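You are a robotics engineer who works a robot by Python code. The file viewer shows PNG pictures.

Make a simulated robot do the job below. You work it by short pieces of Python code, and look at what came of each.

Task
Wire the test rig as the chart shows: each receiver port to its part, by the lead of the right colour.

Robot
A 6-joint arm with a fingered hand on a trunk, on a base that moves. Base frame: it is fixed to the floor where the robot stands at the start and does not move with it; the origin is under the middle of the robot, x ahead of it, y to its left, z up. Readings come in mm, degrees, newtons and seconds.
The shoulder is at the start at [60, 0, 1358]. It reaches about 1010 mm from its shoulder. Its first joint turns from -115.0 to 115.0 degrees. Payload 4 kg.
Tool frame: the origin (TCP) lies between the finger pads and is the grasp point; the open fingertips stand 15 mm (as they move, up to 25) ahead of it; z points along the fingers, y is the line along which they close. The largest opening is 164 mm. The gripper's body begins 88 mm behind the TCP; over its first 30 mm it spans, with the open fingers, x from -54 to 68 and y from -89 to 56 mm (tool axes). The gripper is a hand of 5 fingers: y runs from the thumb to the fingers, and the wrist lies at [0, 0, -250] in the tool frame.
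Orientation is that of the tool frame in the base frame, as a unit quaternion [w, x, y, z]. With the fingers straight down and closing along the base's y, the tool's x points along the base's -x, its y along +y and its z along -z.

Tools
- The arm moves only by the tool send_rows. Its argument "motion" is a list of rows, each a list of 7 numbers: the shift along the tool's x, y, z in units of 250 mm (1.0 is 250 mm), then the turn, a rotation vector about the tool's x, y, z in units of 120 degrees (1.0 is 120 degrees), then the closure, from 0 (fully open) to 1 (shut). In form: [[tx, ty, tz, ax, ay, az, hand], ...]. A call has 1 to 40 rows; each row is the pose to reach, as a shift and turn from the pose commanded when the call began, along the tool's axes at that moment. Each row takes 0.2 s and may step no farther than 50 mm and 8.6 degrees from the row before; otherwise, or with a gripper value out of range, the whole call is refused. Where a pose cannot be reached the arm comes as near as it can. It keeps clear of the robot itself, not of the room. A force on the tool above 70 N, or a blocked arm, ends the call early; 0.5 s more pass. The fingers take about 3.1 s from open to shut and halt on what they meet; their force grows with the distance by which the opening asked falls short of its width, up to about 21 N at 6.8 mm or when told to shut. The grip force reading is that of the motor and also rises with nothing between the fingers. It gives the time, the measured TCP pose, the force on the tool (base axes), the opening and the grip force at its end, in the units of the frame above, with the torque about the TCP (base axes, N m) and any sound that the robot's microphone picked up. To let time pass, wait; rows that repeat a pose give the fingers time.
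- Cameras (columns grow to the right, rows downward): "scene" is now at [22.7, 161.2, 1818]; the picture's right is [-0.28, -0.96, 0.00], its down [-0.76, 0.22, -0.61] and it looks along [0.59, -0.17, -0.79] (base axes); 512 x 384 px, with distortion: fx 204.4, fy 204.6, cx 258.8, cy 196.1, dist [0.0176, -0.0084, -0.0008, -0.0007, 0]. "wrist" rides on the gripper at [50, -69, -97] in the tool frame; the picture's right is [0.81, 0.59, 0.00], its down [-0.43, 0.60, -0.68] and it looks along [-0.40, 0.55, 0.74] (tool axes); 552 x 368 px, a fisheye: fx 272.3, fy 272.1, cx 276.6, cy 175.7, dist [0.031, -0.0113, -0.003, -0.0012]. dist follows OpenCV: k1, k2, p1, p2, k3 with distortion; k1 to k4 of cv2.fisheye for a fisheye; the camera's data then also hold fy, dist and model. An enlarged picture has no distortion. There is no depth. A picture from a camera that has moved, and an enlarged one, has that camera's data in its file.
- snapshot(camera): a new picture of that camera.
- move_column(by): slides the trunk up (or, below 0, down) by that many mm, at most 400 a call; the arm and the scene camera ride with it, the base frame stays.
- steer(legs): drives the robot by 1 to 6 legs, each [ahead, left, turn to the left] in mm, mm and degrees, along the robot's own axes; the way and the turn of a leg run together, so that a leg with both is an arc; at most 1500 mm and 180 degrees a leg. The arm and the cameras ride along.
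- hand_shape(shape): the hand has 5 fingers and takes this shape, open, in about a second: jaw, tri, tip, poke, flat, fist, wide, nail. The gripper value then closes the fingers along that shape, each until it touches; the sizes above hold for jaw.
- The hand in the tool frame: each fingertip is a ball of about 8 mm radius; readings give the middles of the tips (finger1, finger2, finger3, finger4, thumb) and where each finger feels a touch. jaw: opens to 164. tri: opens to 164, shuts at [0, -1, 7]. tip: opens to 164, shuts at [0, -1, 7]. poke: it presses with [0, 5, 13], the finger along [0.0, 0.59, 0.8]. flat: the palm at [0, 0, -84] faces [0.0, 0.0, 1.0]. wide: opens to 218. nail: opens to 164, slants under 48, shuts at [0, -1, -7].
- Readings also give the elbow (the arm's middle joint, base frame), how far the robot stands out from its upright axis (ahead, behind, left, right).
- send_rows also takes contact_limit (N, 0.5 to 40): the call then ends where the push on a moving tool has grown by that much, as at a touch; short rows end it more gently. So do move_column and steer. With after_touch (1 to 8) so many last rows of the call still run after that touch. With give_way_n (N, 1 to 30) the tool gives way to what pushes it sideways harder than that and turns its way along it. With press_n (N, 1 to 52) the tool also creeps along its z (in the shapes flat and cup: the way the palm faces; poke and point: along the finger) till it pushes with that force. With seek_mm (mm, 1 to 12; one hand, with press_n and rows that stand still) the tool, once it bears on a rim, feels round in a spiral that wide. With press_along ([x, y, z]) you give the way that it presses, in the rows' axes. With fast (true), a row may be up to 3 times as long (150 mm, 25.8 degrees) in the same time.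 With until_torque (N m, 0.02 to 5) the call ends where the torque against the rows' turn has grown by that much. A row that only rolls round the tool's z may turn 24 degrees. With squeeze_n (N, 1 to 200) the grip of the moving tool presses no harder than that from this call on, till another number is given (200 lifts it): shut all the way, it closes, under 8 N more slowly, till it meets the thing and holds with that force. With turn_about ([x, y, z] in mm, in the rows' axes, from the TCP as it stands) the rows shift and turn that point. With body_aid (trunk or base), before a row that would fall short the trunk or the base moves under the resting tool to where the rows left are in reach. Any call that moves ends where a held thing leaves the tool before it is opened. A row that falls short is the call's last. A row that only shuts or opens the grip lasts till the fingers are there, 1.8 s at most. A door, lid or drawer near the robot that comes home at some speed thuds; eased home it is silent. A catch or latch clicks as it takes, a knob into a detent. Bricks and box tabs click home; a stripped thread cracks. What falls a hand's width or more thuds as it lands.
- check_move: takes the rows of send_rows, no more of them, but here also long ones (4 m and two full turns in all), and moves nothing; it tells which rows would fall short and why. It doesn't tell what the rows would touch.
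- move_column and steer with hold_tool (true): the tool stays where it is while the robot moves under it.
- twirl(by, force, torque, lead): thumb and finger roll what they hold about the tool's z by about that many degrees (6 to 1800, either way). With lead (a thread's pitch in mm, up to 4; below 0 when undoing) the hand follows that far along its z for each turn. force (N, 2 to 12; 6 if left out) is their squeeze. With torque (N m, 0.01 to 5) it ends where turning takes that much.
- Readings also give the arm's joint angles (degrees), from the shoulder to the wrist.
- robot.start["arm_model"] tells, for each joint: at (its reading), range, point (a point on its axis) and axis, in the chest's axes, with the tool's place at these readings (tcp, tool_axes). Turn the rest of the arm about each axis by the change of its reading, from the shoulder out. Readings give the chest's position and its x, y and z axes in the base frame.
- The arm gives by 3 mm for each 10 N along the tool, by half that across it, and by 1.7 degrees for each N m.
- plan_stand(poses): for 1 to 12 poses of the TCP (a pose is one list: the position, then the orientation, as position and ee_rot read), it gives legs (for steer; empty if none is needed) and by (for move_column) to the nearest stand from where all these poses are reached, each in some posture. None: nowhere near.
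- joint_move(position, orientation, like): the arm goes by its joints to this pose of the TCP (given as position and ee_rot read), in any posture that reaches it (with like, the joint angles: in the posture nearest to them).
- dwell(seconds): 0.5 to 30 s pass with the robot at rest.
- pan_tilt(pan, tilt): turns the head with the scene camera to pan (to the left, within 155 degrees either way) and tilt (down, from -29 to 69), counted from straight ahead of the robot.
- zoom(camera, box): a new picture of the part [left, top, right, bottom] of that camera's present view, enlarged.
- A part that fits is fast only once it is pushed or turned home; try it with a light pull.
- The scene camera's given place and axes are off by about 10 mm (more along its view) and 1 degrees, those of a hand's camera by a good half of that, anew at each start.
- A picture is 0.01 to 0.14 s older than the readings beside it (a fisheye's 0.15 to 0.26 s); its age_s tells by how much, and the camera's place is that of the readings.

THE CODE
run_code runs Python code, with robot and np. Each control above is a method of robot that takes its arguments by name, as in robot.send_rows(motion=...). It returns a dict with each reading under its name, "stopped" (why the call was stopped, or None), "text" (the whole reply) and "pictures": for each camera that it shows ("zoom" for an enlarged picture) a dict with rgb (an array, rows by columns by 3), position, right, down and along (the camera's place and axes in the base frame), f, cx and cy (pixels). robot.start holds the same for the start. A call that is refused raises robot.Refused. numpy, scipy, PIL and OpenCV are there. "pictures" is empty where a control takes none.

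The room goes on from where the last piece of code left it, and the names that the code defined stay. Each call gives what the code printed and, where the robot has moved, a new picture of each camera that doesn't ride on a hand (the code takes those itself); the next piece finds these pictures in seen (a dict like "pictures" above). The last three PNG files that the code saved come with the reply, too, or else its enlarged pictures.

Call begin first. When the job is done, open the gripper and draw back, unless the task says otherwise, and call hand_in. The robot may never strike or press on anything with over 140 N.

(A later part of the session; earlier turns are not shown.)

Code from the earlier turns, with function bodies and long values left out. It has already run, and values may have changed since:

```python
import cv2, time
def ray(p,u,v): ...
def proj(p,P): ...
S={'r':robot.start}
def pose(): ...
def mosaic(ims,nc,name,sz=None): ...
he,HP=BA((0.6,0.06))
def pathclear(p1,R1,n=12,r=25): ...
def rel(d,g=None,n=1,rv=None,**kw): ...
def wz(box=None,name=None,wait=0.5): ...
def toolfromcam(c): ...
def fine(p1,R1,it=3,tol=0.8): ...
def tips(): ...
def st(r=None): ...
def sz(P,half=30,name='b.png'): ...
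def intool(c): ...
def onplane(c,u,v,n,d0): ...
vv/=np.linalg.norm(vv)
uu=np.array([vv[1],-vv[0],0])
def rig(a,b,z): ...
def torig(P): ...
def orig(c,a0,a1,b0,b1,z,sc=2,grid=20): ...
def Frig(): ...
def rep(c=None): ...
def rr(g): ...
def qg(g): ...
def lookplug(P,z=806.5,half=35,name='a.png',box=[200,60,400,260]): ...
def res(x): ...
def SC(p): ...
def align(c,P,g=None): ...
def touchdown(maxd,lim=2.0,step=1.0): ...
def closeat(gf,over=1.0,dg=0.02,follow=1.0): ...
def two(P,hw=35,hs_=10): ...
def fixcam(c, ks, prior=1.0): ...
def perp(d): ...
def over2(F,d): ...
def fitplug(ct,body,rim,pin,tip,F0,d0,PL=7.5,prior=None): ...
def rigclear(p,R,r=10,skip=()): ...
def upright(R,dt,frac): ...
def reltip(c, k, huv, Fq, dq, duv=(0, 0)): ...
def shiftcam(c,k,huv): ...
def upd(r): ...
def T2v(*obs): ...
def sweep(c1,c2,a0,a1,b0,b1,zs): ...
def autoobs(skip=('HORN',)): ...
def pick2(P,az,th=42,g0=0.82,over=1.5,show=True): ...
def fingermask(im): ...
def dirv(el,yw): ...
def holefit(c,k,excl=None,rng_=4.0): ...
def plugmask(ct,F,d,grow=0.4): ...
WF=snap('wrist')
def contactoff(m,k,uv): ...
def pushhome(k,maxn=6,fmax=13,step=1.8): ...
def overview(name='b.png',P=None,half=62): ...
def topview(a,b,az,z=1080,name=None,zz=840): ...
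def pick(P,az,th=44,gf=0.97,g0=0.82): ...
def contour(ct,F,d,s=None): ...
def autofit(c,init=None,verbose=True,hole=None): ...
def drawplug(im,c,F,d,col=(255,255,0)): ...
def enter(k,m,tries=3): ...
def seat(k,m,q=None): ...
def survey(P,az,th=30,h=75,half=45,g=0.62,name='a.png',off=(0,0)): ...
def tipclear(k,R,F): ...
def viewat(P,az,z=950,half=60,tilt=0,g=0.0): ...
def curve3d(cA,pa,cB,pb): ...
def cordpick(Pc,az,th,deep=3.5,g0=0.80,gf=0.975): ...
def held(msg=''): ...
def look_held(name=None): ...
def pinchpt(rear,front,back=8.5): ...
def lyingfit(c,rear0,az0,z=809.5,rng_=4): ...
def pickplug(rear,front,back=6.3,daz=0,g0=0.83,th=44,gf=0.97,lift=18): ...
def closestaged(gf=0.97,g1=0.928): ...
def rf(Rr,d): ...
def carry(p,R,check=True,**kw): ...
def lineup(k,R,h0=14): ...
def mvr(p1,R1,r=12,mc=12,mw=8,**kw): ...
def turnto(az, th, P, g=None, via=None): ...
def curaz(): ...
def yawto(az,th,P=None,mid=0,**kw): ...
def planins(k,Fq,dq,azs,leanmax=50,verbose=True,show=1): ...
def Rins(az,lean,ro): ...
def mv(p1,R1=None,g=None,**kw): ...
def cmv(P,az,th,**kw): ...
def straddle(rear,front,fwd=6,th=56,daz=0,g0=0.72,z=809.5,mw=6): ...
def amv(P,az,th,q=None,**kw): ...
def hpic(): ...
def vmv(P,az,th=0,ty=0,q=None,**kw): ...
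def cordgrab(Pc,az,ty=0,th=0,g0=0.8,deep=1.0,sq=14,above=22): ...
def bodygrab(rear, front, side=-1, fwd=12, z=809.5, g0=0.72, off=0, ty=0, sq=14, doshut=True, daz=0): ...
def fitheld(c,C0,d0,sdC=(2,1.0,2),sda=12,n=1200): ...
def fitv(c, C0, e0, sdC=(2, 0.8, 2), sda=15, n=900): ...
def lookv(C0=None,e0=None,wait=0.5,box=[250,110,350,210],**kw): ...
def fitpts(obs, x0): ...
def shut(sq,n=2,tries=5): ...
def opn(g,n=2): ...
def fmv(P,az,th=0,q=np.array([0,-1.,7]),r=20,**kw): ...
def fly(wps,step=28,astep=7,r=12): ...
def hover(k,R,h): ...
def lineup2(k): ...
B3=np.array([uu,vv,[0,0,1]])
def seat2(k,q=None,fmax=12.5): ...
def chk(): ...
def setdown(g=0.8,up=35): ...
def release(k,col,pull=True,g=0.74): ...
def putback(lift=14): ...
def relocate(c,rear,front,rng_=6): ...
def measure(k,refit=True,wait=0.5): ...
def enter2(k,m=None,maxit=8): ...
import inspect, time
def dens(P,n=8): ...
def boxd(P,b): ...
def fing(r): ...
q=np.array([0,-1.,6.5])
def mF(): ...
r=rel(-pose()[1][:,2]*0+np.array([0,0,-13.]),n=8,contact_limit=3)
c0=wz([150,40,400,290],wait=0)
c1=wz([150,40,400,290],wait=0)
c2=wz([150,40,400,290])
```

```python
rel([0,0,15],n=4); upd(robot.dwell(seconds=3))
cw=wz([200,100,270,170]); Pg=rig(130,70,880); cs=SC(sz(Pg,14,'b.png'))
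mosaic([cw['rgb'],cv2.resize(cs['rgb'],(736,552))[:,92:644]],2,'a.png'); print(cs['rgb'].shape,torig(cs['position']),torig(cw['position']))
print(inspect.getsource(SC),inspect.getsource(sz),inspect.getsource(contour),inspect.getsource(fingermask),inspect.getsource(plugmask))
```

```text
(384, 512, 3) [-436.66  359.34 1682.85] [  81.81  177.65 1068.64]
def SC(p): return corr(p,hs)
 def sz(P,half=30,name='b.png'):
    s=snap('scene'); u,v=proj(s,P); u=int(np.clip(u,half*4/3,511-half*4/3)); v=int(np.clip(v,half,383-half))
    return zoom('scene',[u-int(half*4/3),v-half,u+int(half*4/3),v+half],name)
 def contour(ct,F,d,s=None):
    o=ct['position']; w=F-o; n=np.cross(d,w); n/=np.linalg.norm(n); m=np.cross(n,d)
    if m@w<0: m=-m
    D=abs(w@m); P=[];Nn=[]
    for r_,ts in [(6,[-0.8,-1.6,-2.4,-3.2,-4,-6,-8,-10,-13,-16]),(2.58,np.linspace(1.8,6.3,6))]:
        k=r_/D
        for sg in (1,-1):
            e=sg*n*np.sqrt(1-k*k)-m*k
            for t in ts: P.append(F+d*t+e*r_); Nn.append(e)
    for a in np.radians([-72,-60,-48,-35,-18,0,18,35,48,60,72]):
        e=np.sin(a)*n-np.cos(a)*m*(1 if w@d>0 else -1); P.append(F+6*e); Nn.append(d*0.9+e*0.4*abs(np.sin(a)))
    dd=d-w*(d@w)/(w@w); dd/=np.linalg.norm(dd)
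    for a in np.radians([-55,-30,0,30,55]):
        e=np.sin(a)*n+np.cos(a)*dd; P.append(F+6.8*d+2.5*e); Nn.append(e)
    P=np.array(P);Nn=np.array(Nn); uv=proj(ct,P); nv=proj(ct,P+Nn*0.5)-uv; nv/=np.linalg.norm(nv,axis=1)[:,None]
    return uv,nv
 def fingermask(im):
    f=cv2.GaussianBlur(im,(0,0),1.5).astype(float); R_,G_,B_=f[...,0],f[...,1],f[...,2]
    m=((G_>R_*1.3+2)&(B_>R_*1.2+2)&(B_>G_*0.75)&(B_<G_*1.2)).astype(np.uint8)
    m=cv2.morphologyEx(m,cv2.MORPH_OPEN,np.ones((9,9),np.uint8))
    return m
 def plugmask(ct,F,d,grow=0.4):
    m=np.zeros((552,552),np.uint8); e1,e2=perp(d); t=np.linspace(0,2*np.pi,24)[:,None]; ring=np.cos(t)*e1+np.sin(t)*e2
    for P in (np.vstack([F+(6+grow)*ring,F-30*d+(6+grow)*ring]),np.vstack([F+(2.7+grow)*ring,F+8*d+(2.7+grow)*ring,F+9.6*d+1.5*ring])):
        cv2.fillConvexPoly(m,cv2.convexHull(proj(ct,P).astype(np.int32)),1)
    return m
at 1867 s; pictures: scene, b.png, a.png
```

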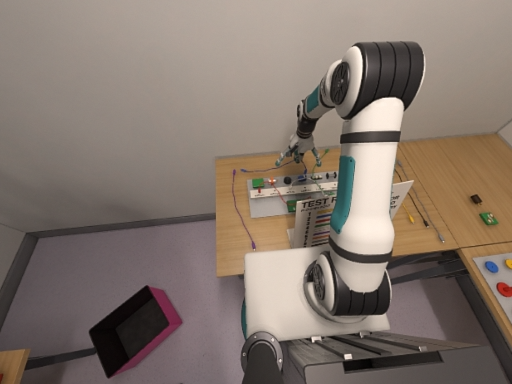

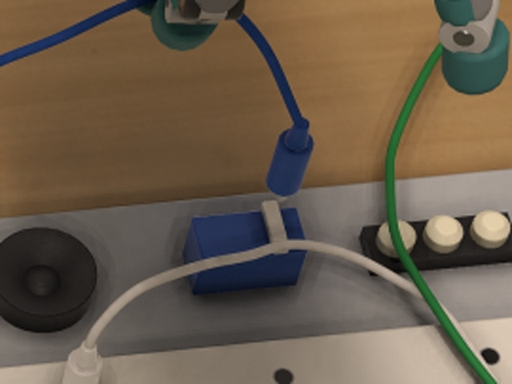

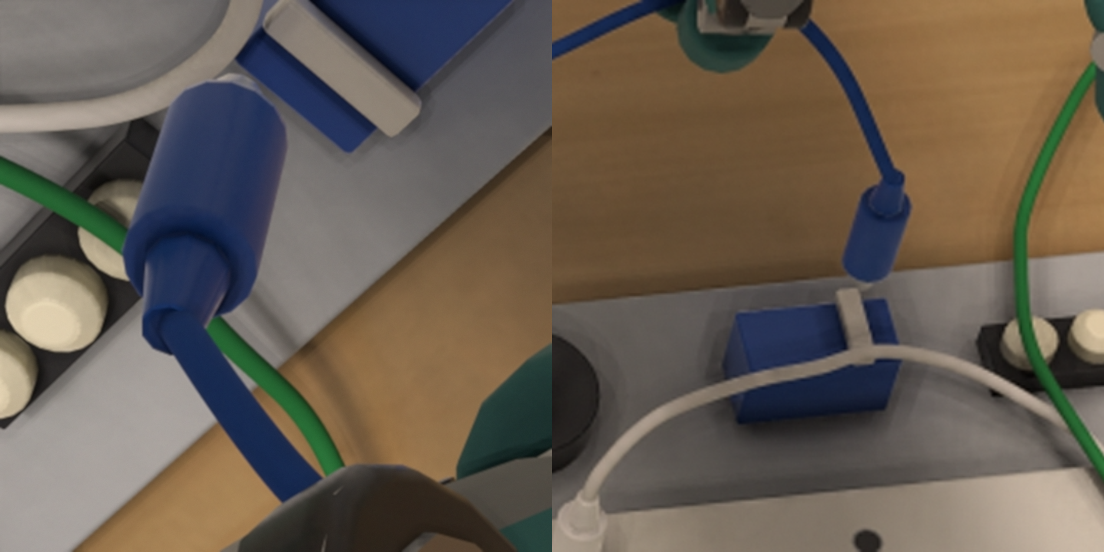

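```python
from scipy.ndimage import map_coordinates
from scipy.optimize import least_squares, minimize
def outline(c,F,d):
    # visible edge points of body, relief and pin; returns pixel, pixel normal, weight
    o=c['position']; w=F-12*d-o; n=np.cross(d,w); n/=np.linalg.norm(n); m=np.cross(n,d); m*=np.sign(m@w)
    D=abs(w@m); away=1 if w@d>0 else -1   # away=1: we look at the rear face
    P=[];N=[];K=[]
    def side(r_,t,k):
        kk=min(0.9,r_/D)
        for sg in (1,-1):
            e=sg*n*np.sqrt(1-kk*kk)-m*kk; P.append(F+d*t+e*r_); N.append(e); K.append(k)
    for t in np.linspace(-22.5,-1.5,8): side(6,t,0)
    for t in (-26,-28.5,-31): side(4.0-(-24-t)*0.17,t,1)
    for t in (2.5,4.5,6.3): side(2.58,t,2)
    for a in np.radians([-70,-52,-35,-17,0,17,35,52,70]):
        e=np.sin(a)*n-np.cos(a)*m*away; P.append(F+5.9*e-0.15*d); N.append(d*0.8+e*0.5); K.append(3)
        if abs(a)>0.8:
            e=np.sin(a)*n+np.cos(a)*m*away; P.append(F-23.8*d+5.85*e); N.append(-d*0.8+e*0.5); K.append(4)
    dd=d-w*(d@w)/(w@w); dd/=np.linalg.norm(dd)
    for a in np.radians([-45,0,45]):
        e=np.sin(a)*n+np.cos(a)*dd; P.append(F+6.8*d+2.45*e); N.append(e); K.append(5)
    P=np.array(P);N=np.array(N);K=np.array(K); uv=proj(c,P); nv=proj(c,P+0.5*N)-uv; nv/=np.linalg.norm(nv,axis=1)[:,None]
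    tn=abs(w@d)/D; t=(P-F)@d; vis=np.ones(len(P))
    if away>0: vis[(K==2)&(t<5.2*tn+0.5)]=0; vis[(K==5)&(6.8+2.4*np.hypot(1,tn)<6*tn+0.5)]=0; vis[K==1]=0.6
    else: vis[(K==1)&(-24-t<4.8*tn)]=0
    return uv,nv,vis
def _prep(c,F):
    sc=c['f']/((F-c['position'])@c['along']); L=np.sqrt(c['rgb'].astype(np.float32)+8)*1.1
    fm=cv2.dilate(fingermask(c['rgb']),np.ones((int(sc*0.7)|1,)*2,np.uint8)); out={}
    for key,sig in (('c',max(1.5,sc*0.4)),('f',max(1.0,sc*0.12))):
        b=cv2.GaussianBlur(L,(0,0),sig); out[key]=(cv2.Sobel(b,cv2.CV_32F,1,0)*sig/8,cv2.Sobel(b,cv2.CV_32F,0,1)*sig/8)
    return dict(sc=sc,fm=fm,**out)
def plugfit(cams,F0,d0,sp=(3,3,3),sa=8,ax=None,n=700,piv=12,prior=None):
    # sp: spread (mm) along the columns of ax; sa: spread of the direction (deg)
    d0=np.array(d0,float)/np.linalg.norm(d0); e1,e2=perp(d0); ax=np.eye(3) if ax is None else ax; C0=F0-piv*d0; SD=np.r_[sp,sa,sa].astype(float)
    pr=[_prep(c,F0) for c in cams]
    def un(x):
        d=d0+np.tan(np.radians(x[3]))*e1+np.tan(np.radians(x[4]))*e2; d/=np.linalg.norm(d); return C0+ax@x[:3]+piv*d,d
    def score(x):
        F,d=un(x); s=0.35*((x/SD)**2).sum()
        for c,p in zip(cams,pr):
            uv,nv,vis=outline(c,F,d); H,W_=p['fm'].shape; i=np.clip(uv.round().astype(int),0,[W_-1,H-1]); ok=vis*(p['fm'][i[:,1],i[:,0]]==0)*(uv.min(1)>0)*(uv[:,0]<W_-1)*(uv[:,1]<H-1)
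            gx,gy=p['c'][0][i[:,1],i[:,0]],p['c'][1][i[:,1],i[:,0]]
            g=np.linalg.norm(gx*nv[:,:1]+gy*nv[:,1:],axis=1); t=np.linalg.norm(gx*nv[:,1:]-gy*nv[:,:1],axis=1); s-=(np.tanh(np.maximum(0,g-0.7*t)/0.5)*ok).sum()
        return s
    rg=np.random.default_rng(0); cand=rg.normal(size=(n,5))*SD*0.8; cand[0]=0; sv=[score(x) for x in cand]
    x=min((minimize(score,x,method='Nelder-Mead',options=dict(initial_simplex=np.vstack([x,x+np.diag(np.minimum(SD*0.5,[1,1,1,3,3]))]),maxfev=200)) for x in cand[np.argsort(sv)[:5]]),key=lambda o:o.fun).x
    for rad in (0.8,0.5,0.35):
        E=[]
        for c,p in zip(cams,pr):
            uv,nv,vis=outline(c,*un(x)); rp=max(rad*p['sc'],2.0); ts=np.arange(-rp,rp+0.01,0.25); Q=uv[:,None]+nv[:,None]*ts[None,:,None]; gx,gy=p['f']; H,W_=p['fm'].shape
            g=np.sqrt(sum((map_coordinates(gx[...,k],[Q[...,1],Q[...,0]],order=1)*nv[:,:1]+map_coordinates(gy[...,k],[Q[...,1],Q[...,0]],order=1)*nv[:,1:])**2 for k in range(3)))
            j=g.argmax(1); Ep=uv+nv*ts[j][:,None]; i=np.clip(Ep.round().astype(int),0,[W_-1,H-1]); E.append((Ep,nv,np.tanh(g.max(1)/0.15)*vis*(p['fm'][i[:,1],i[:,0]]==0)*(j>0)*(j<len(ts)-1),max(0.1*p['sc'],0.45)))
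        def res(x):
            F,d=un(x); return np.concatenate([((outline(c,F,d)[0]-Ep)*nv).sum(1)/sg*w for c,(Ep,nv,w,sg) in zip(cams,E)]+[x/SD*1.2])
        so=least_squares(res,x,loss='soft_l1'); x=so.x
    F,d=un(x); W_=np.concatenate([e[2] for e in E]); inl=int(((abs(so.fun[:-5])<1.5)&(W_>0.4)).sum())
    return F,d,inl
def sq(im): return im if im.shape[:2]==(552,552) else cv2.resize(im,(736,552))[:,92:644]
obs=[(cw,175,325,-33),(cw,190,258,-24),(cw,228,135,0),(cs,301,126,-33),(cs,296,143,-24),(cs,284,183,0)]
F,d=fitpts(obs,np.r_[rig(135,70,890),0.5,1.4])
F,d,inl=plugfit([cw,cs],F,d); print(torig(F),B3@d,inl)
F1,d1,inl=plugfit([cw],F,d); print(torig(F1),B3@d1,inl)
mosaic([drawplug(cw['rgb'].copy(),cw,F,d),sq(drawplug(cs['rgb'].copy(),cs,F,d))],2,'a.png')
```

```text
front [129.43  75.92 884.  ] centre [129.43  75.88 896.  ] tip [129.42  75.94 875.  ] neck [129.43  75.81 917.  ] az 1172.7091262098945 pitch 89.81822838013173 res 0.42
[128.7   76.97 885.96] [-0.01  0.01 -1.  ] 40
[127.78  79.03 890.47] [ 0.01 -0.03 -1.  ] 34
at 1867 s; pictures: a.png
```

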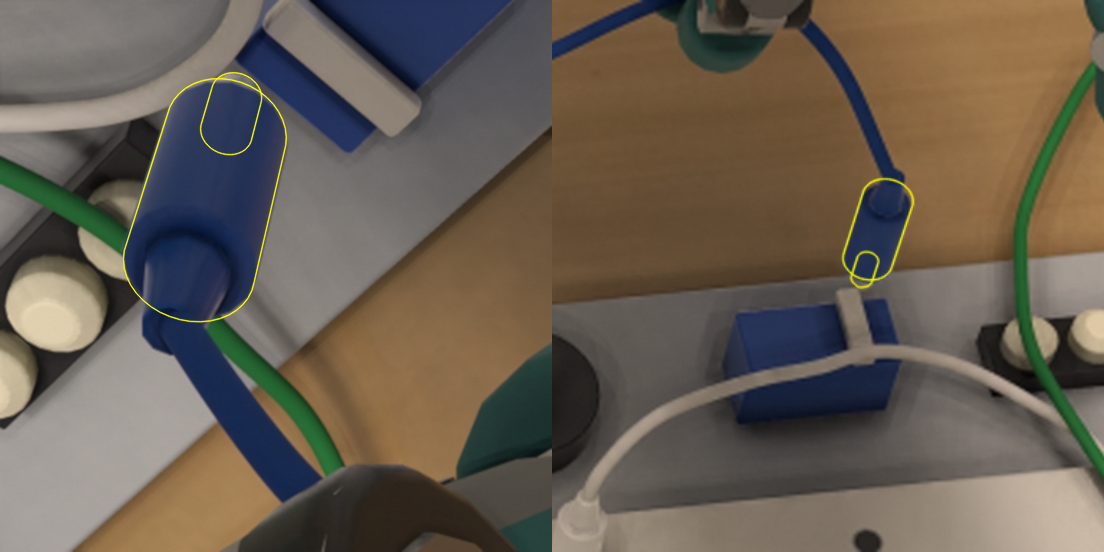

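```python
DN=np.array([0,0,-1.])
def pmask(c,F,d,grow=0.4):
    m=np.zeros(c['rgb'].shape[:2],np.uint8); e1,e2=perp(d); t=np.linspace(0,2*np.pi,24)[:,None]; ring=np.cos(t)*e1+np.sin(t)*e2
    for P in (np.vstack([F+(6+grow)*ring,F-30*d+(6+grow)*ring]),np.vstack([F+(2.7+grow)*ring,F+8*d+(2.7+grow)*ring,F+9.6*d+1.5*ring])):
        cv2.fillConvexPoly(m,cv2.convexHull(proj(c,P).astype(np.int32)),1)
    return m
def holefit2(c,k,excl=None,rng_=4.0):
    im=c['rgb']; H,W_=im.shape[:2]; sc=c['f']/((HP[k]-c['position'])@c['along']); L=np.sqrt(im.astype(np.float32).mean(2)+8); sg=max(0.8,sc*0.12)
    b=cv2.GaussianBlur(L,(0,0),sg); gx,gy=cv2.Sobel(b,cv2.CV_32F,1,0)*sg/8,cv2.Sobel(b,cv2.CV_32F,0,1)*sg/8
    t=np.linspace(0,2*np.pi,48,endpoint=False); e=np.stack([np.cos(t),np.sin(t),0*t],1); u0=proj(c,HP[k]); UV=[];NV=[]
    for r_ in (3.15,3.95):
        uv=proj(c,HP[k]+r_*e); tv=np.roll(uv,-1,0)-np.roll(uv,1,0); nv=np.stack([tv[:,1],-tv[:,0]],1); nv/=np.linalg.norm(nv,axis=1)[:,None]; nv*=np.sign(((uv-u0)*nv).sum(1))[:,None]; UV.append(uv);NV.append(nv)
    UV=np.vstack(UV);NV=np.vstack(NV); m=fingermask(im)
    if excl is not None: m=m|excl
    def sco(o):
        Q=UV+o; i=np.clip(Q.round().astype(int),0,[W_-1,H-1]); g=map_coordinates(gx,[Q[:,1],Q[:,0]],order=1)*NV[:,0]+map_coordinates(gy,[Q[:,1],Q[:,0]],order=1)*NV[:,1]
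        g=np.r_[np.maximum(g[:48],0),abs(g[48:])]; return (np.tanh(g/0.5)*(m[i[:,1],i[:,0]]==0)).sum()
    st_=max(1.,sc*0.3); g_=np.arange(-rng_*sc,rng_*sc+0.1,st_); _,x0,y0=max((sco(np.array([x,y])),x,y) for x in g_ for y in g_)
    o=minimize(lambda o:-sco(o),[x0,y0],method='Nelder-Mead',options=dict(initial_simplex=[[x0,y0],[x0+st_,y0],[x0,y0+st_]],maxfev=60))
    return u0+o.x,-o.fun
def tohole(c,k,excl=None,rng_=4.0):
    huv,s=holefit2(c,k,excl,rng_); o,r_=ray(c,*huv); w_=HP[k]-o; return w_-r_*(w_@r_),s
def shifted(c,sh): c=dict(c); c['position']=c['position']+sh; return c
def wzat(P,half=35,wait=0.5):
    p,R=pose(); u,v=proj(intool(WF),R.T@(P-p)).round().astype(int).tolist(); u=int(np.clip(u,half,551-half)); v=int(np.clip(v,half,367-half)); return wz([u-half,v-half,u+half,v+half],wait=wait)
def szat(P,half=12): return SC(sz(P,half,'b.png'))
def drawhole(im,c,k):
    t=np.linspace(0,2*np.pi,40); cv2.polylines(im,[(proj(c,HP[k]+3.15*np.stack([np.cos(t),np.sin(t),0*t],1))*16).astype(np.int32)],True,(0,255,255),1,cv2.LINE_AA,4); return im
DG=dict(off=F-pose()[0])
def dang(k,scene=True,wait=1.5,lock=False,sa=2.5,sp=3):
    upd(robot.dwell(seconds=wait)); F0=pose()[0]+DG['off']; ctr=(F0+[0,0,12])*0.6+HP[k]*0.4
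    cams=[wzat(ctr,30,0)]+([szat(ctr,12)] if scene else []); out=[]; ss=[]
    for i,c in enumerate(cams):
        if not lock:
            sh,s=tohole(c,k,pmask(c,F0,DN,1.5),4 if i==0 else 6); ss.append(round(s))
            if s>25 or ('sh',i) not in DG: DG['sh',i]=sh
        out.append(shifted(c,DG['sh',i]))
    F,d,inl=plugfit(out,F0,DN,sp=(sp,sp,sp),sa=sa); DG['off']=F-pose()[0]; tip=F+9*d-HP[k]
    print('tip',(B3@tip).round(1),'lean deg',np.degrees(-(B3@d)[:2]).round(0),'inl',inl,'hole',ss,'tcp z',pose()[0][2].round(1))
    ims=[sq(drawhole(drawplug(c['rgb'].copy(),c,F,d),c,k)) for c in out]
    return dict(tip=tip,F=F,d=d,ims=ims,cams=out,inl=inl)
k='SERVO'
dl=HP[k]+[0,0,9+20]-F; print(B3@dl)
rel([dl[0],dl[1],0],n=14); rel([0,0,dl[2]],n=8); upd(robot.dwell(seconds=3))
m=dang(k); mosaic(m['ims'],2,'a.png')
```

```text
[-42.66  -1.08 -31.16]
tip [-1.   1.7 22.5] lean deg [-0.  0.] inl 53 hole [72, 85] tcp z 942.5
at 1877 s; pictures: scene, b.png, a.png
```

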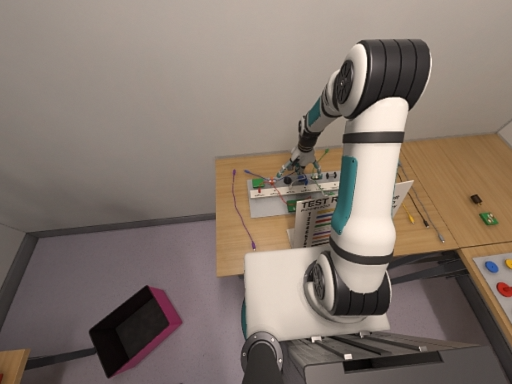

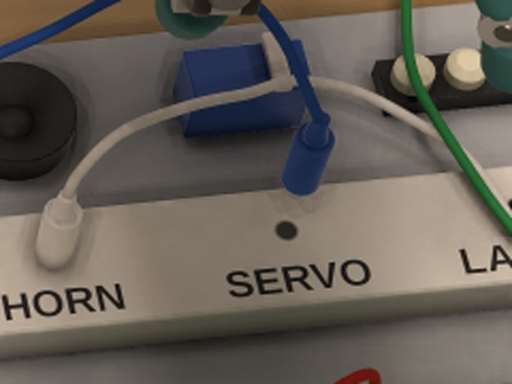

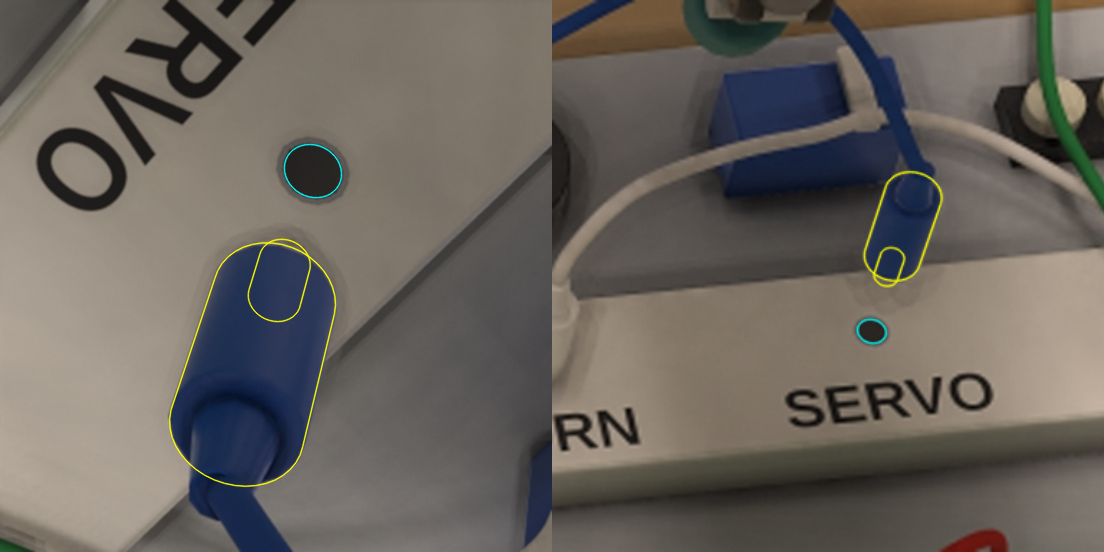

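```python
rel(-m['tip']+[0,0,9],n=6); m=dang(k,wait=2.5); ims=list(m['ims'])
rel(-m['tip']+[0,0,4],n=4); m=dang(k,wait=2,sp=2); ims+=m['ims']
mosaic(ims,2,'a.png')
```

```text
tip [-1.3  0.2  9. ] lean deg [-0. -0.] inl 54 hole [41, 64] tcp z 927.9
tip [ 0.8 -0.1  3.6] lean deg [ 0. -0.] inl 55 hole [39, 55] tcp z 923.1
at 1889 s; pictures: scene, b.png, a.png
```

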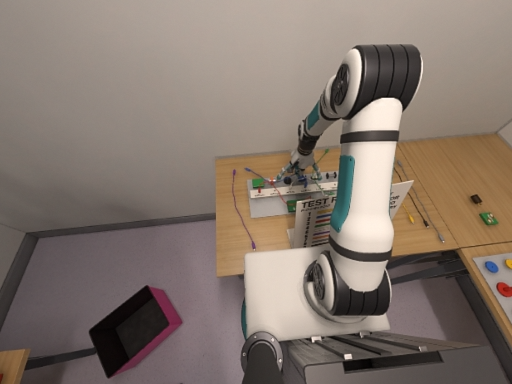

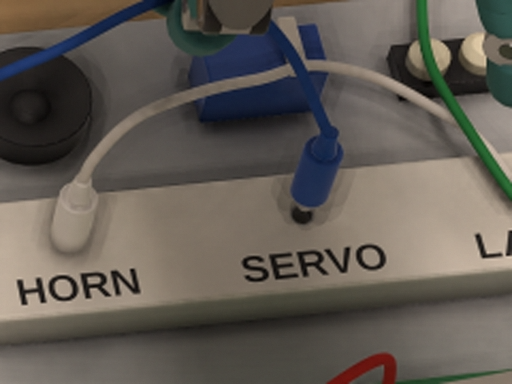

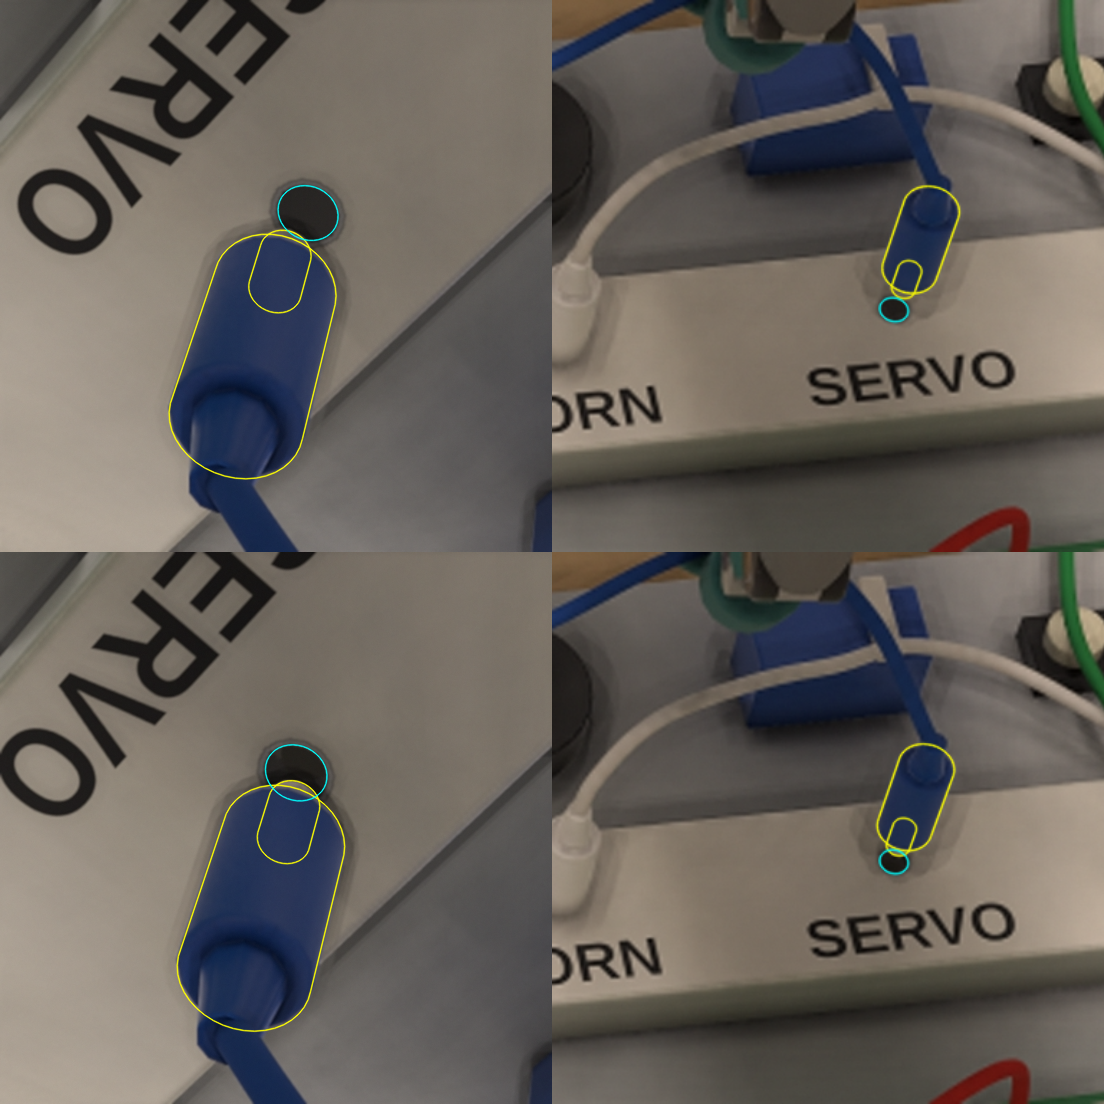

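```python
rel([-m['tip'][0]*0.7,-m['tip'][1]*0.7,-6],n=8); m=dang(k,wait=1,sp=2,sa=4,lock=True); ims=list(m['ims'])
rel([0,0,-4],n=5); m=dang(k,wait=1,sp=2,sa=5,lock=True); ims+=m['ims']
mosaic(ims,2,'a.png')
```

```text
tip [-4.4  6.   0.3] lean deg [  2. -11.] inl 51 hole [] tcp z 914.8
tip [-5.1  6.1  0.5] lean deg [ -2. -15.] inl 64 hole [] tcp z 912.4
at 1896 s; pictures: scene, b.png, a.png
```

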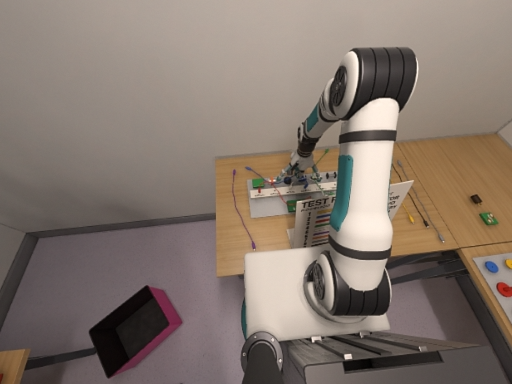

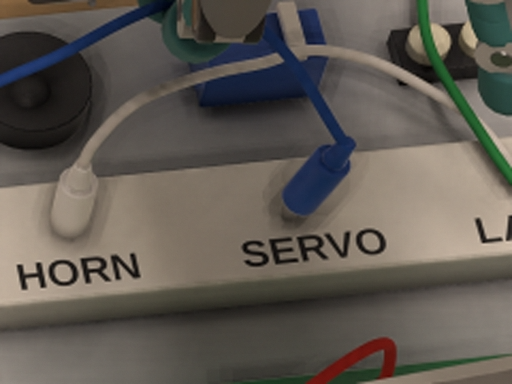

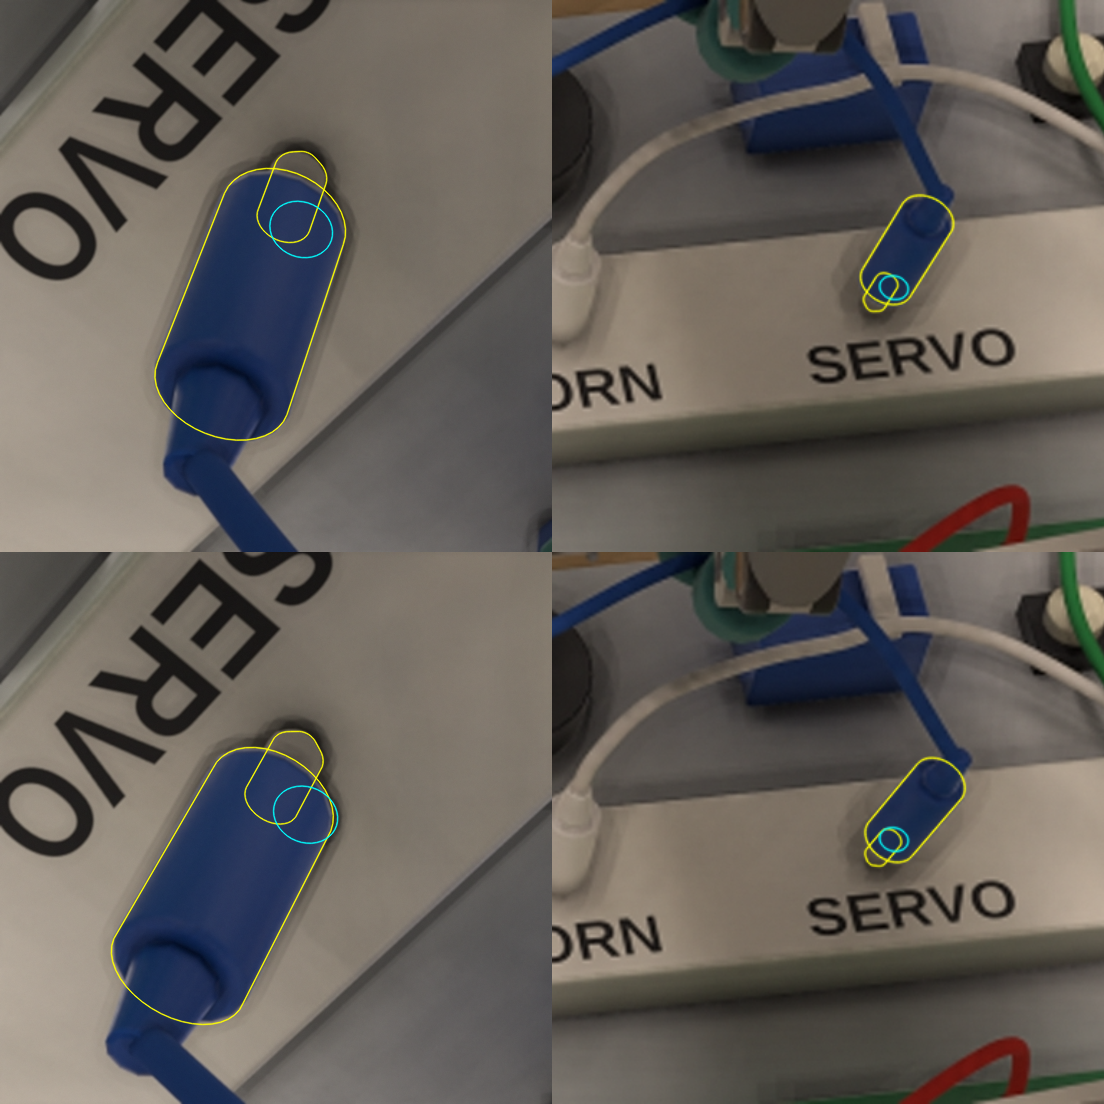

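```python
rel([0,0,17],n=10); DG['off']=HP[k]+[0,0,9+9]-pose()[0]; upd(robot.dwell(seconds=3))
ims=[]
for i in range(4):
    m=dang(k,wait=0.7,sp=2.5); ims+=m['ims'][:1]; print(torig(pose()[0]),B3@DG['sh',0],B3@DG['sh',1])
mosaic(ims,2,'a.png')
```

```text
tip [-0.8  0.   9.5] lean deg [-0.  0.] inl 58 hole [44, 81] tcp z 928.7
[109.81 117.12 928.7 ] [-0.42  1.05 -0.62] [0.8  0.26 0.4 ]
tip [-0.9  0.   9.5] lean deg [-0.  0.] inl 56 hole [41, 75] tcp z 928.7
[109.81 117.12 928.7 ] [-0.47  1.05 -0.63] [0.81 0.24 0.41]
tip [-0.9  0.   9.5] lean deg [-0.  0.] inl 56 hole [42, 75] tcp z 928.7
[109.81 117.12 928.7 ] [-0.45  1.02 -0.61] [0.81 0.24 0.41]
tip [-0.9  0.   9.5] lean deg [-0.  0.] inl 58 hole [41, 75] tcp z 928.7
[109.81 117.12 928.7 ] [-0.42  0.99 -0.59] [0.81 0.24 0.41]
at 1904 s; pictures: scene, b.png, a.png
```

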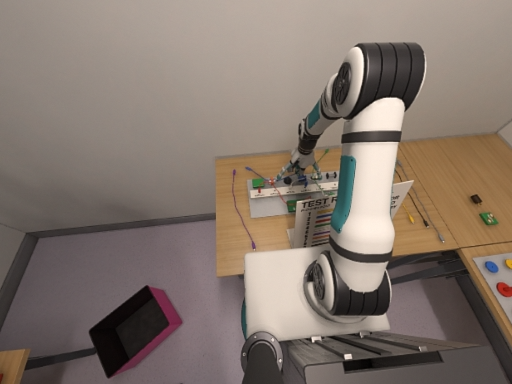

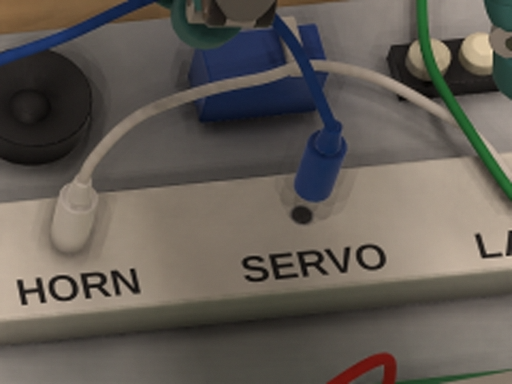

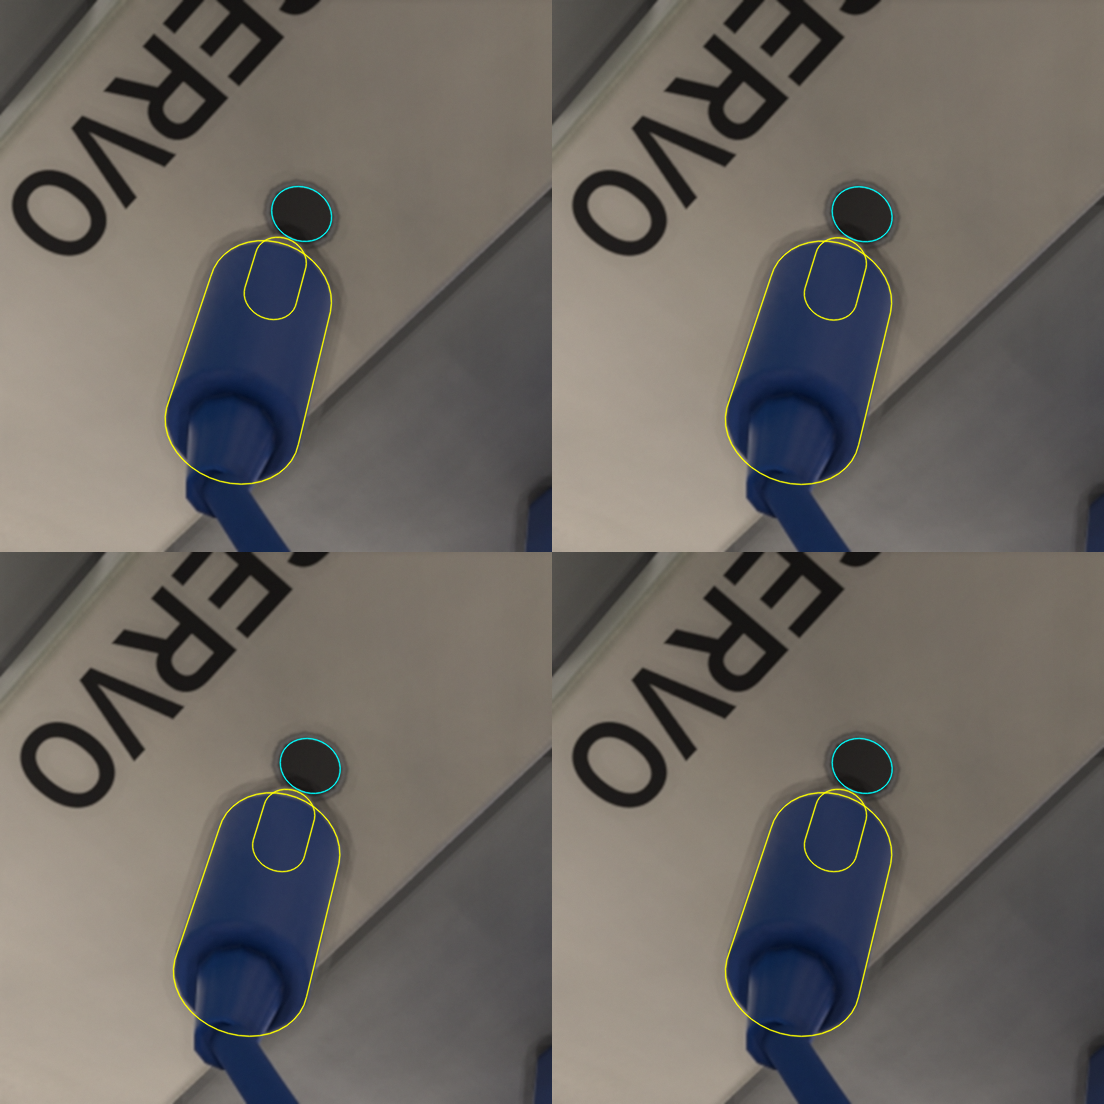

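```python
def patch(c,k,excl,half=30,sc=5):
    g=np.arange(-half,half,1/sc); A,B=np.meshgrid(g,g,indexing='ij'); P=HP[k]+A.ravel()[:,None]*uu+B.ravel()[:,None]*vv; uv=proj(c,P).reshape(*A.shape,2).astype(np.float32)
    L=np.log(cv2.remap(c['rgb'].astype(np.float32).mean(2),uv[...,0],uv[...,1],cv2.INTER_LINEAR,borderMode=cv2.BORDER_REPLICATE)+10)
    ok=cv2.remap((1-np.maximum(excl,fingermask(c['rgb']))).astype(np.float32),uv[...,0],uv[...,1],cv2.INTER_LINEAR)>0.99
    a0=torig(HP[k])[0]; lim=(-28,16) if a0>40 else (-31,22); ok&=(A>lim[0]-1)&(A<lim[1]+1)
    return cv2.GaussianBlur(L,(0,0),1.0)-cv2.GaussianBlur(L,(0,0),5),cv2.erode(ok.astype(np.uint8),np.ones((7,7),np.uint8)).astype(np.float32)
def regis(c,k,excl,ref,rng_=3,sc=5):
    I,M=patch(c,k,excl); I0,M0=ref; n=rng_*sc; T=(I0*M0)[n:-n,n:-n]; MT=M0[n:-n,n:-n]; cc=lambda a,b: cv2.matchTemplate(a.astype(np.float32),b.astype(np.float32),cv2.TM_CCORR)
    N=cc(I*M,T)/np.sqrt(cc(I*I*M,MT)*cc(M,T*T)+1e-6); i,j=np.unravel_index(N.argmax(),N.shape); s=N[i,j]
    def sub(a,b,c_): return 0.5*(a-c_)/(a-2*b+c_-1e-9)
    di=sub(N[i-1,j],s,N[i+1,j]) if 0<i<2*n else 0; dj=sub(N[i,j-1],s,N[i,j+1]) if 0<j<2*n else 0
    return -((i+di-n)*uu+(j+dj-n)*vv)/sc,float(s)
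def dang(k,scene=True,wait=1.2,lock=False,sa=2.5,sp=3,d0=None,F0=None,half=36):
    upd(robot.dwell(seconds=wait)); F0=pose()[0]+DG['off'] if F0 is None else F0; d0=DN if d0 is None else d0
    if F0[2]<HP[k][2]+2: F0=F0.copy(); F0[2]=max(F0[2],HP[k][2]+2)
    ctr=(F0+[0,0,12])*0.4+HP[k]*0.6
    cams=[wzat(ctr,half,0)]+([szat(ctr,12)] if scene else []); out=[]; ss=[]
    for i,c in enumerate(cams):
        ex=pmask(c,F0,d0,2.0)
        if not lock:
            sh,s=tohole(c,k,pmask(c,F0,d0,1.0),4 if i==0 else 6); ss.append(round(s)); DG['sh',i]=sh; DG['ref',i]=patch(shifted(c,sh),k,ex)
        else:
            dsh,s=regis(shifted(c,DG['sh',i]),k,ex,DG['ref',i]); ss.append(round(s,2))
            if s>0.6: DG['sh',i]=DG['sh',i]+dsh
        out.append(shifted(c,DG['sh',i]))
    F,d,inl=plugfit(out,F0,d0,sp=(sp,sp,sp),sa=sa); DG['off']=F-pose()[0]; tip=F+9*d-HP[k]
    print('tip',(B3@tip).round(1),'neck',(B3@(F-33*d-HP[k])).round(1),'inl',inl,'hole',ss,'tcp',torig(pose()[0]).round(1))
    ims=[sq(drawhole(drawplug(c['rgb'].copy(),c,F,d),c,k)) for c in out]
    return dict(tip=tip,F=F,d=d,ims=ims,cams=out,inl=inl,neck=F-33*d-HP[k])
m=dang(k); rel([-m['tip'][0],-m['tip'][1],-(m['tip'][2]-3)],n=8); m=dang(k,lock=True,sp=2,wait=2); ims=[m['ims'][0]]
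for i in range(3):
    rel([-m['tip'][0]*0.7,-m['tip'][1]*0.7,-1.7],n=4); m=dang(k,lock=True,sp=1.5,wait=1.5,sa=3); ims.append(m['ims'][0])
    if np.linalg.norm(m['tip'][:2])>2.5: break
mosaic(ims,2,'a.png')
```

```text
tip [-0.9 -0.   9.4] neck [-1.1  0.3 51.4] inl 60 hole [45, 80] tcp [109.8 117.1 928.7]
tip [1.8 0.7 3.5] neck [ 1.5  0.9 45.5] inl 61 hole [0.98, 0.99] tcp [112.2 118.8 923.9]
tip [-0.3  0.2  1.6] neck [-0.5  0.  43.6] inl 58 hole [0.99, 0.99] tcp [110.4 118.  922.6]
tip [ 4.5 -1.9 -0.3] neck [ 2.8 -2.1 41.7] inl 51 hole [0.99, 0.99] tcp [110.8 116.9 919.7]
at 1915 s; pictures: scene, b.png, a.png
```

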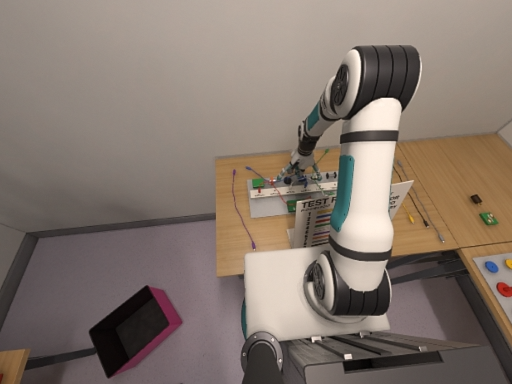

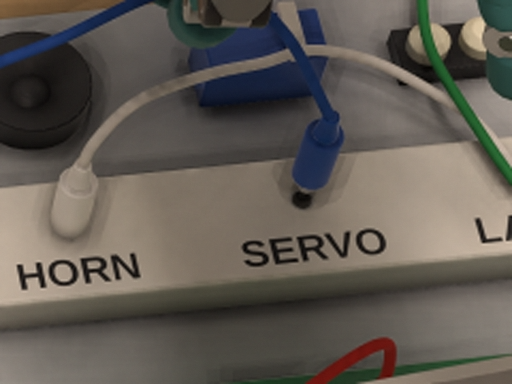

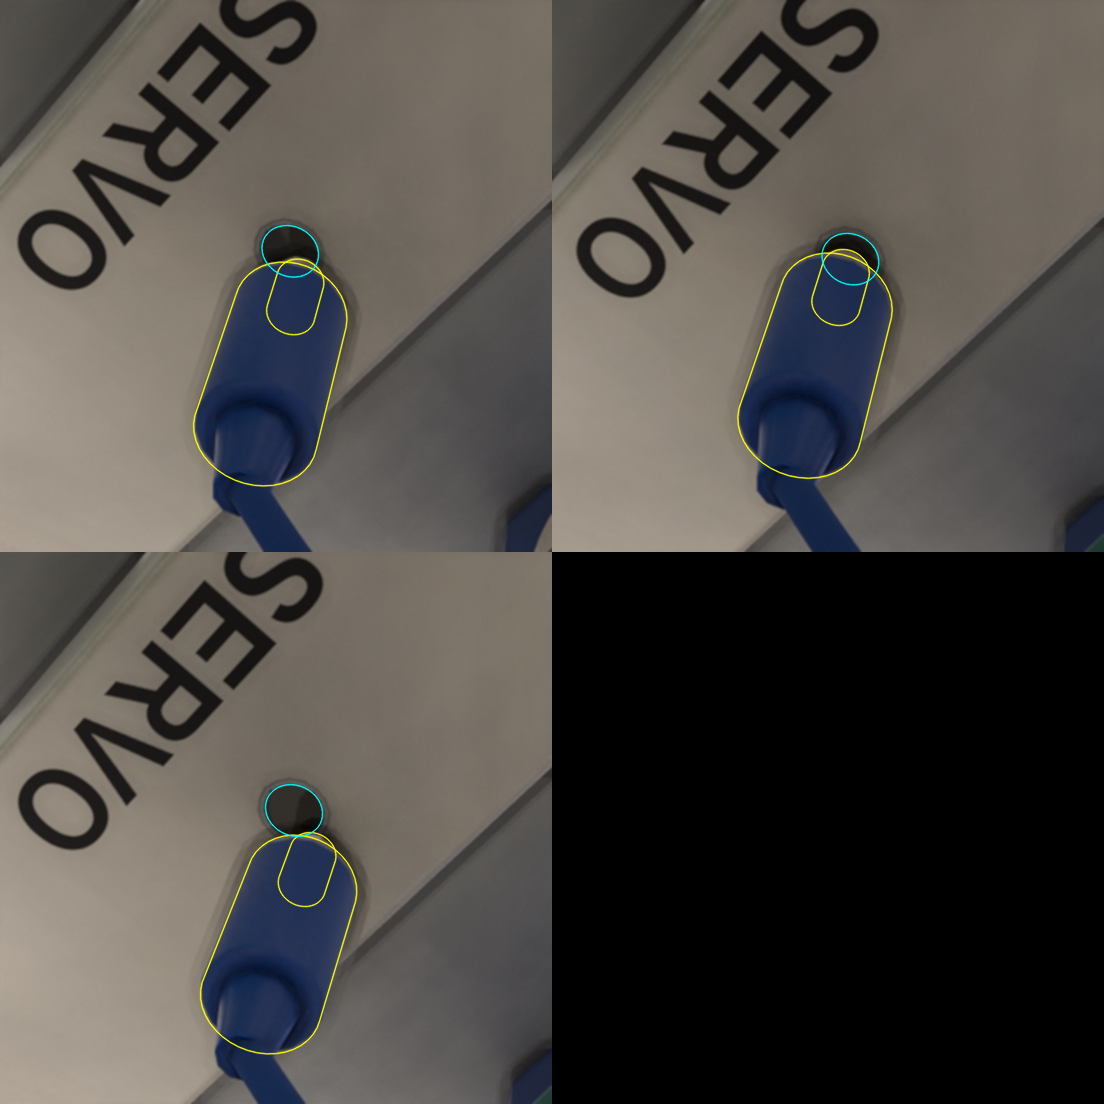

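```python
def col(by,**kw): return upd(robot.move_column(by=float(by),**kw))
rel([0,0,4],n=4); DG['off']=HP[k]+[0,0,9+3]-pose()[0]; m=dang(k,lock=True,sp=2.5,wait=3)
for i in range(4):
    if np.linalg.norm(m['tip'][:2])<0.7: break
    rel([-m['tip'][0]*0.7,-m['tip'][1]*0.7,0],n=3); m=dang(k,lock=True,sp=1.5,wait=2.5)
ims=[m['ims'][0]]
col(-(m['tip'][2]-0.8)); m=dang(k,lock=True,sp=1.5,wait=2.5); ims.append(m['ims'][0])
for i in range(2):
    if np.linalg.norm(m['tip'][:2])>2.0: break
    col(-2); m=dang(k,lock=True,sp=1.5,wait=1.5,sa=4); ims.append(m['ims'][0])
mosaic(ims,2,'a.png')
```

```text
tip [-0.2 -0.5  3.9] neck [-0.2 -0.6 45.9] inl 60 hole [0.99, 0.99] tcp [109.2 117.2 924.5]
tip [-0.5 -0.6  0.5] neck [-0.4 -1.1 42.5] inl 54 hole [0.99, 0.98] tcp [110.2 117.  919.6]
tip [-1.1  0.5 -0.8] neck [-2.1  1.4 41.2] inl 13 hole [0.97, 0.97] tcp [110.3 117.3 918.3]
tip [-1.   0.5 -2.6] neck [-1.8 -1.8 39.3] inl 15 hole [0.99, 0.96] tcp [109.6 115.9 916.3]
at 1928 s; pictures: scene, b.png, a.png
```

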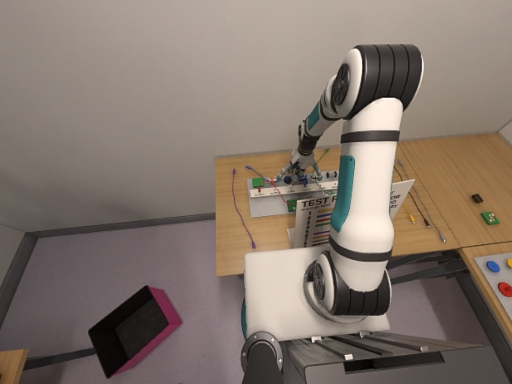

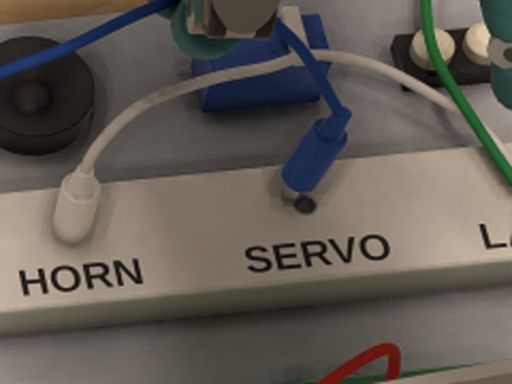

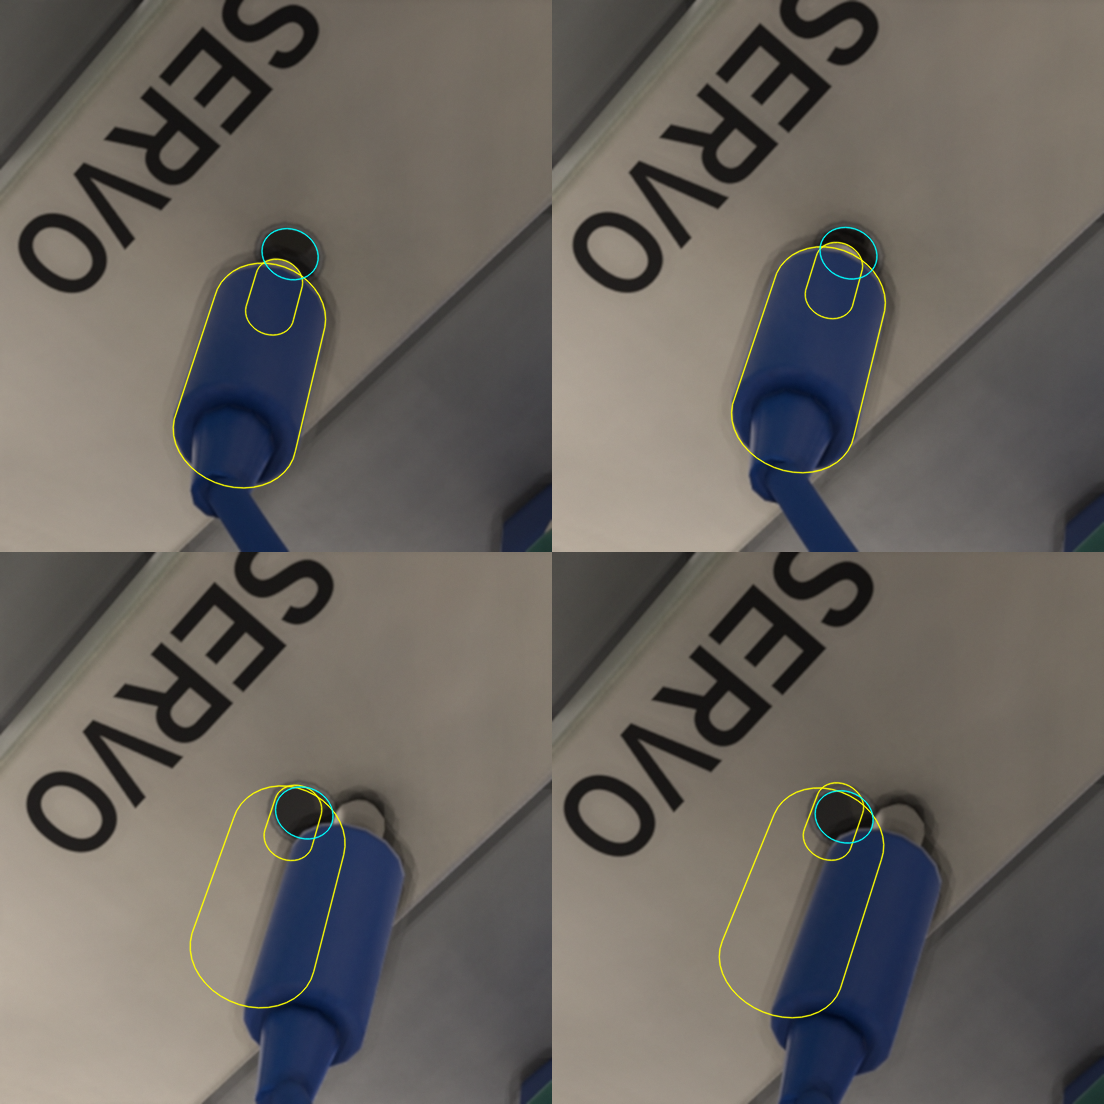

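```python
col(14); upd(robot.dwell(seconds=3)); DG['off']=HP[k]+[0,0,9+11]-pose()[0]; m=dang(k,sp=3,wait=1)
def quick(n=4):
    out=[]
    for i in range(n):
        c=wzat(HP[k]+[0,0,12],36,0 if i==0 else 0.5); t=S['r'].get('time'); F0=pose()[0]+DG['off']; c=shifted(c,DG['sh',0]); F,d,inl=plugfit([c],F0,DN,sp=(4,4,0.4),sa=4)
        out.append(f"{(B3@(F+9*d-HP[k])).round(1)} inl {inl} t {t}")
    print(*out,sep='\n')
print('column'); col(-2); quick()
upd(robot.dwell(seconds=2)); print('arm'); rel([0,0,-2],n=4); quick()
```

```text
tip [-0.2 -0.6 10.5] neck [-0.4 -0.3 52.5] inl 55 hole [55, 83] tcp [110.9 116.9 930.5]
column
[ 0.8 -1.4 10.3] inl 33 t None
[ 0.5 -1.4 10.1] inl 35 t None
[ 0.5 -1.4 10. ] inl 34 t None
[ 0.5 -1.4 10. ] inl 35 t None
arm
[ 0.5 -1.8  7.2] inl 35 t None
[ 0.5 -1.1  7. ] inl 35 t None
[ 0.5 -1.   7.3] inl 36 t None
[ 0.6 -1.2  7. ] inl 36 t None
at 1939 s; pictures: scene, b.png
```

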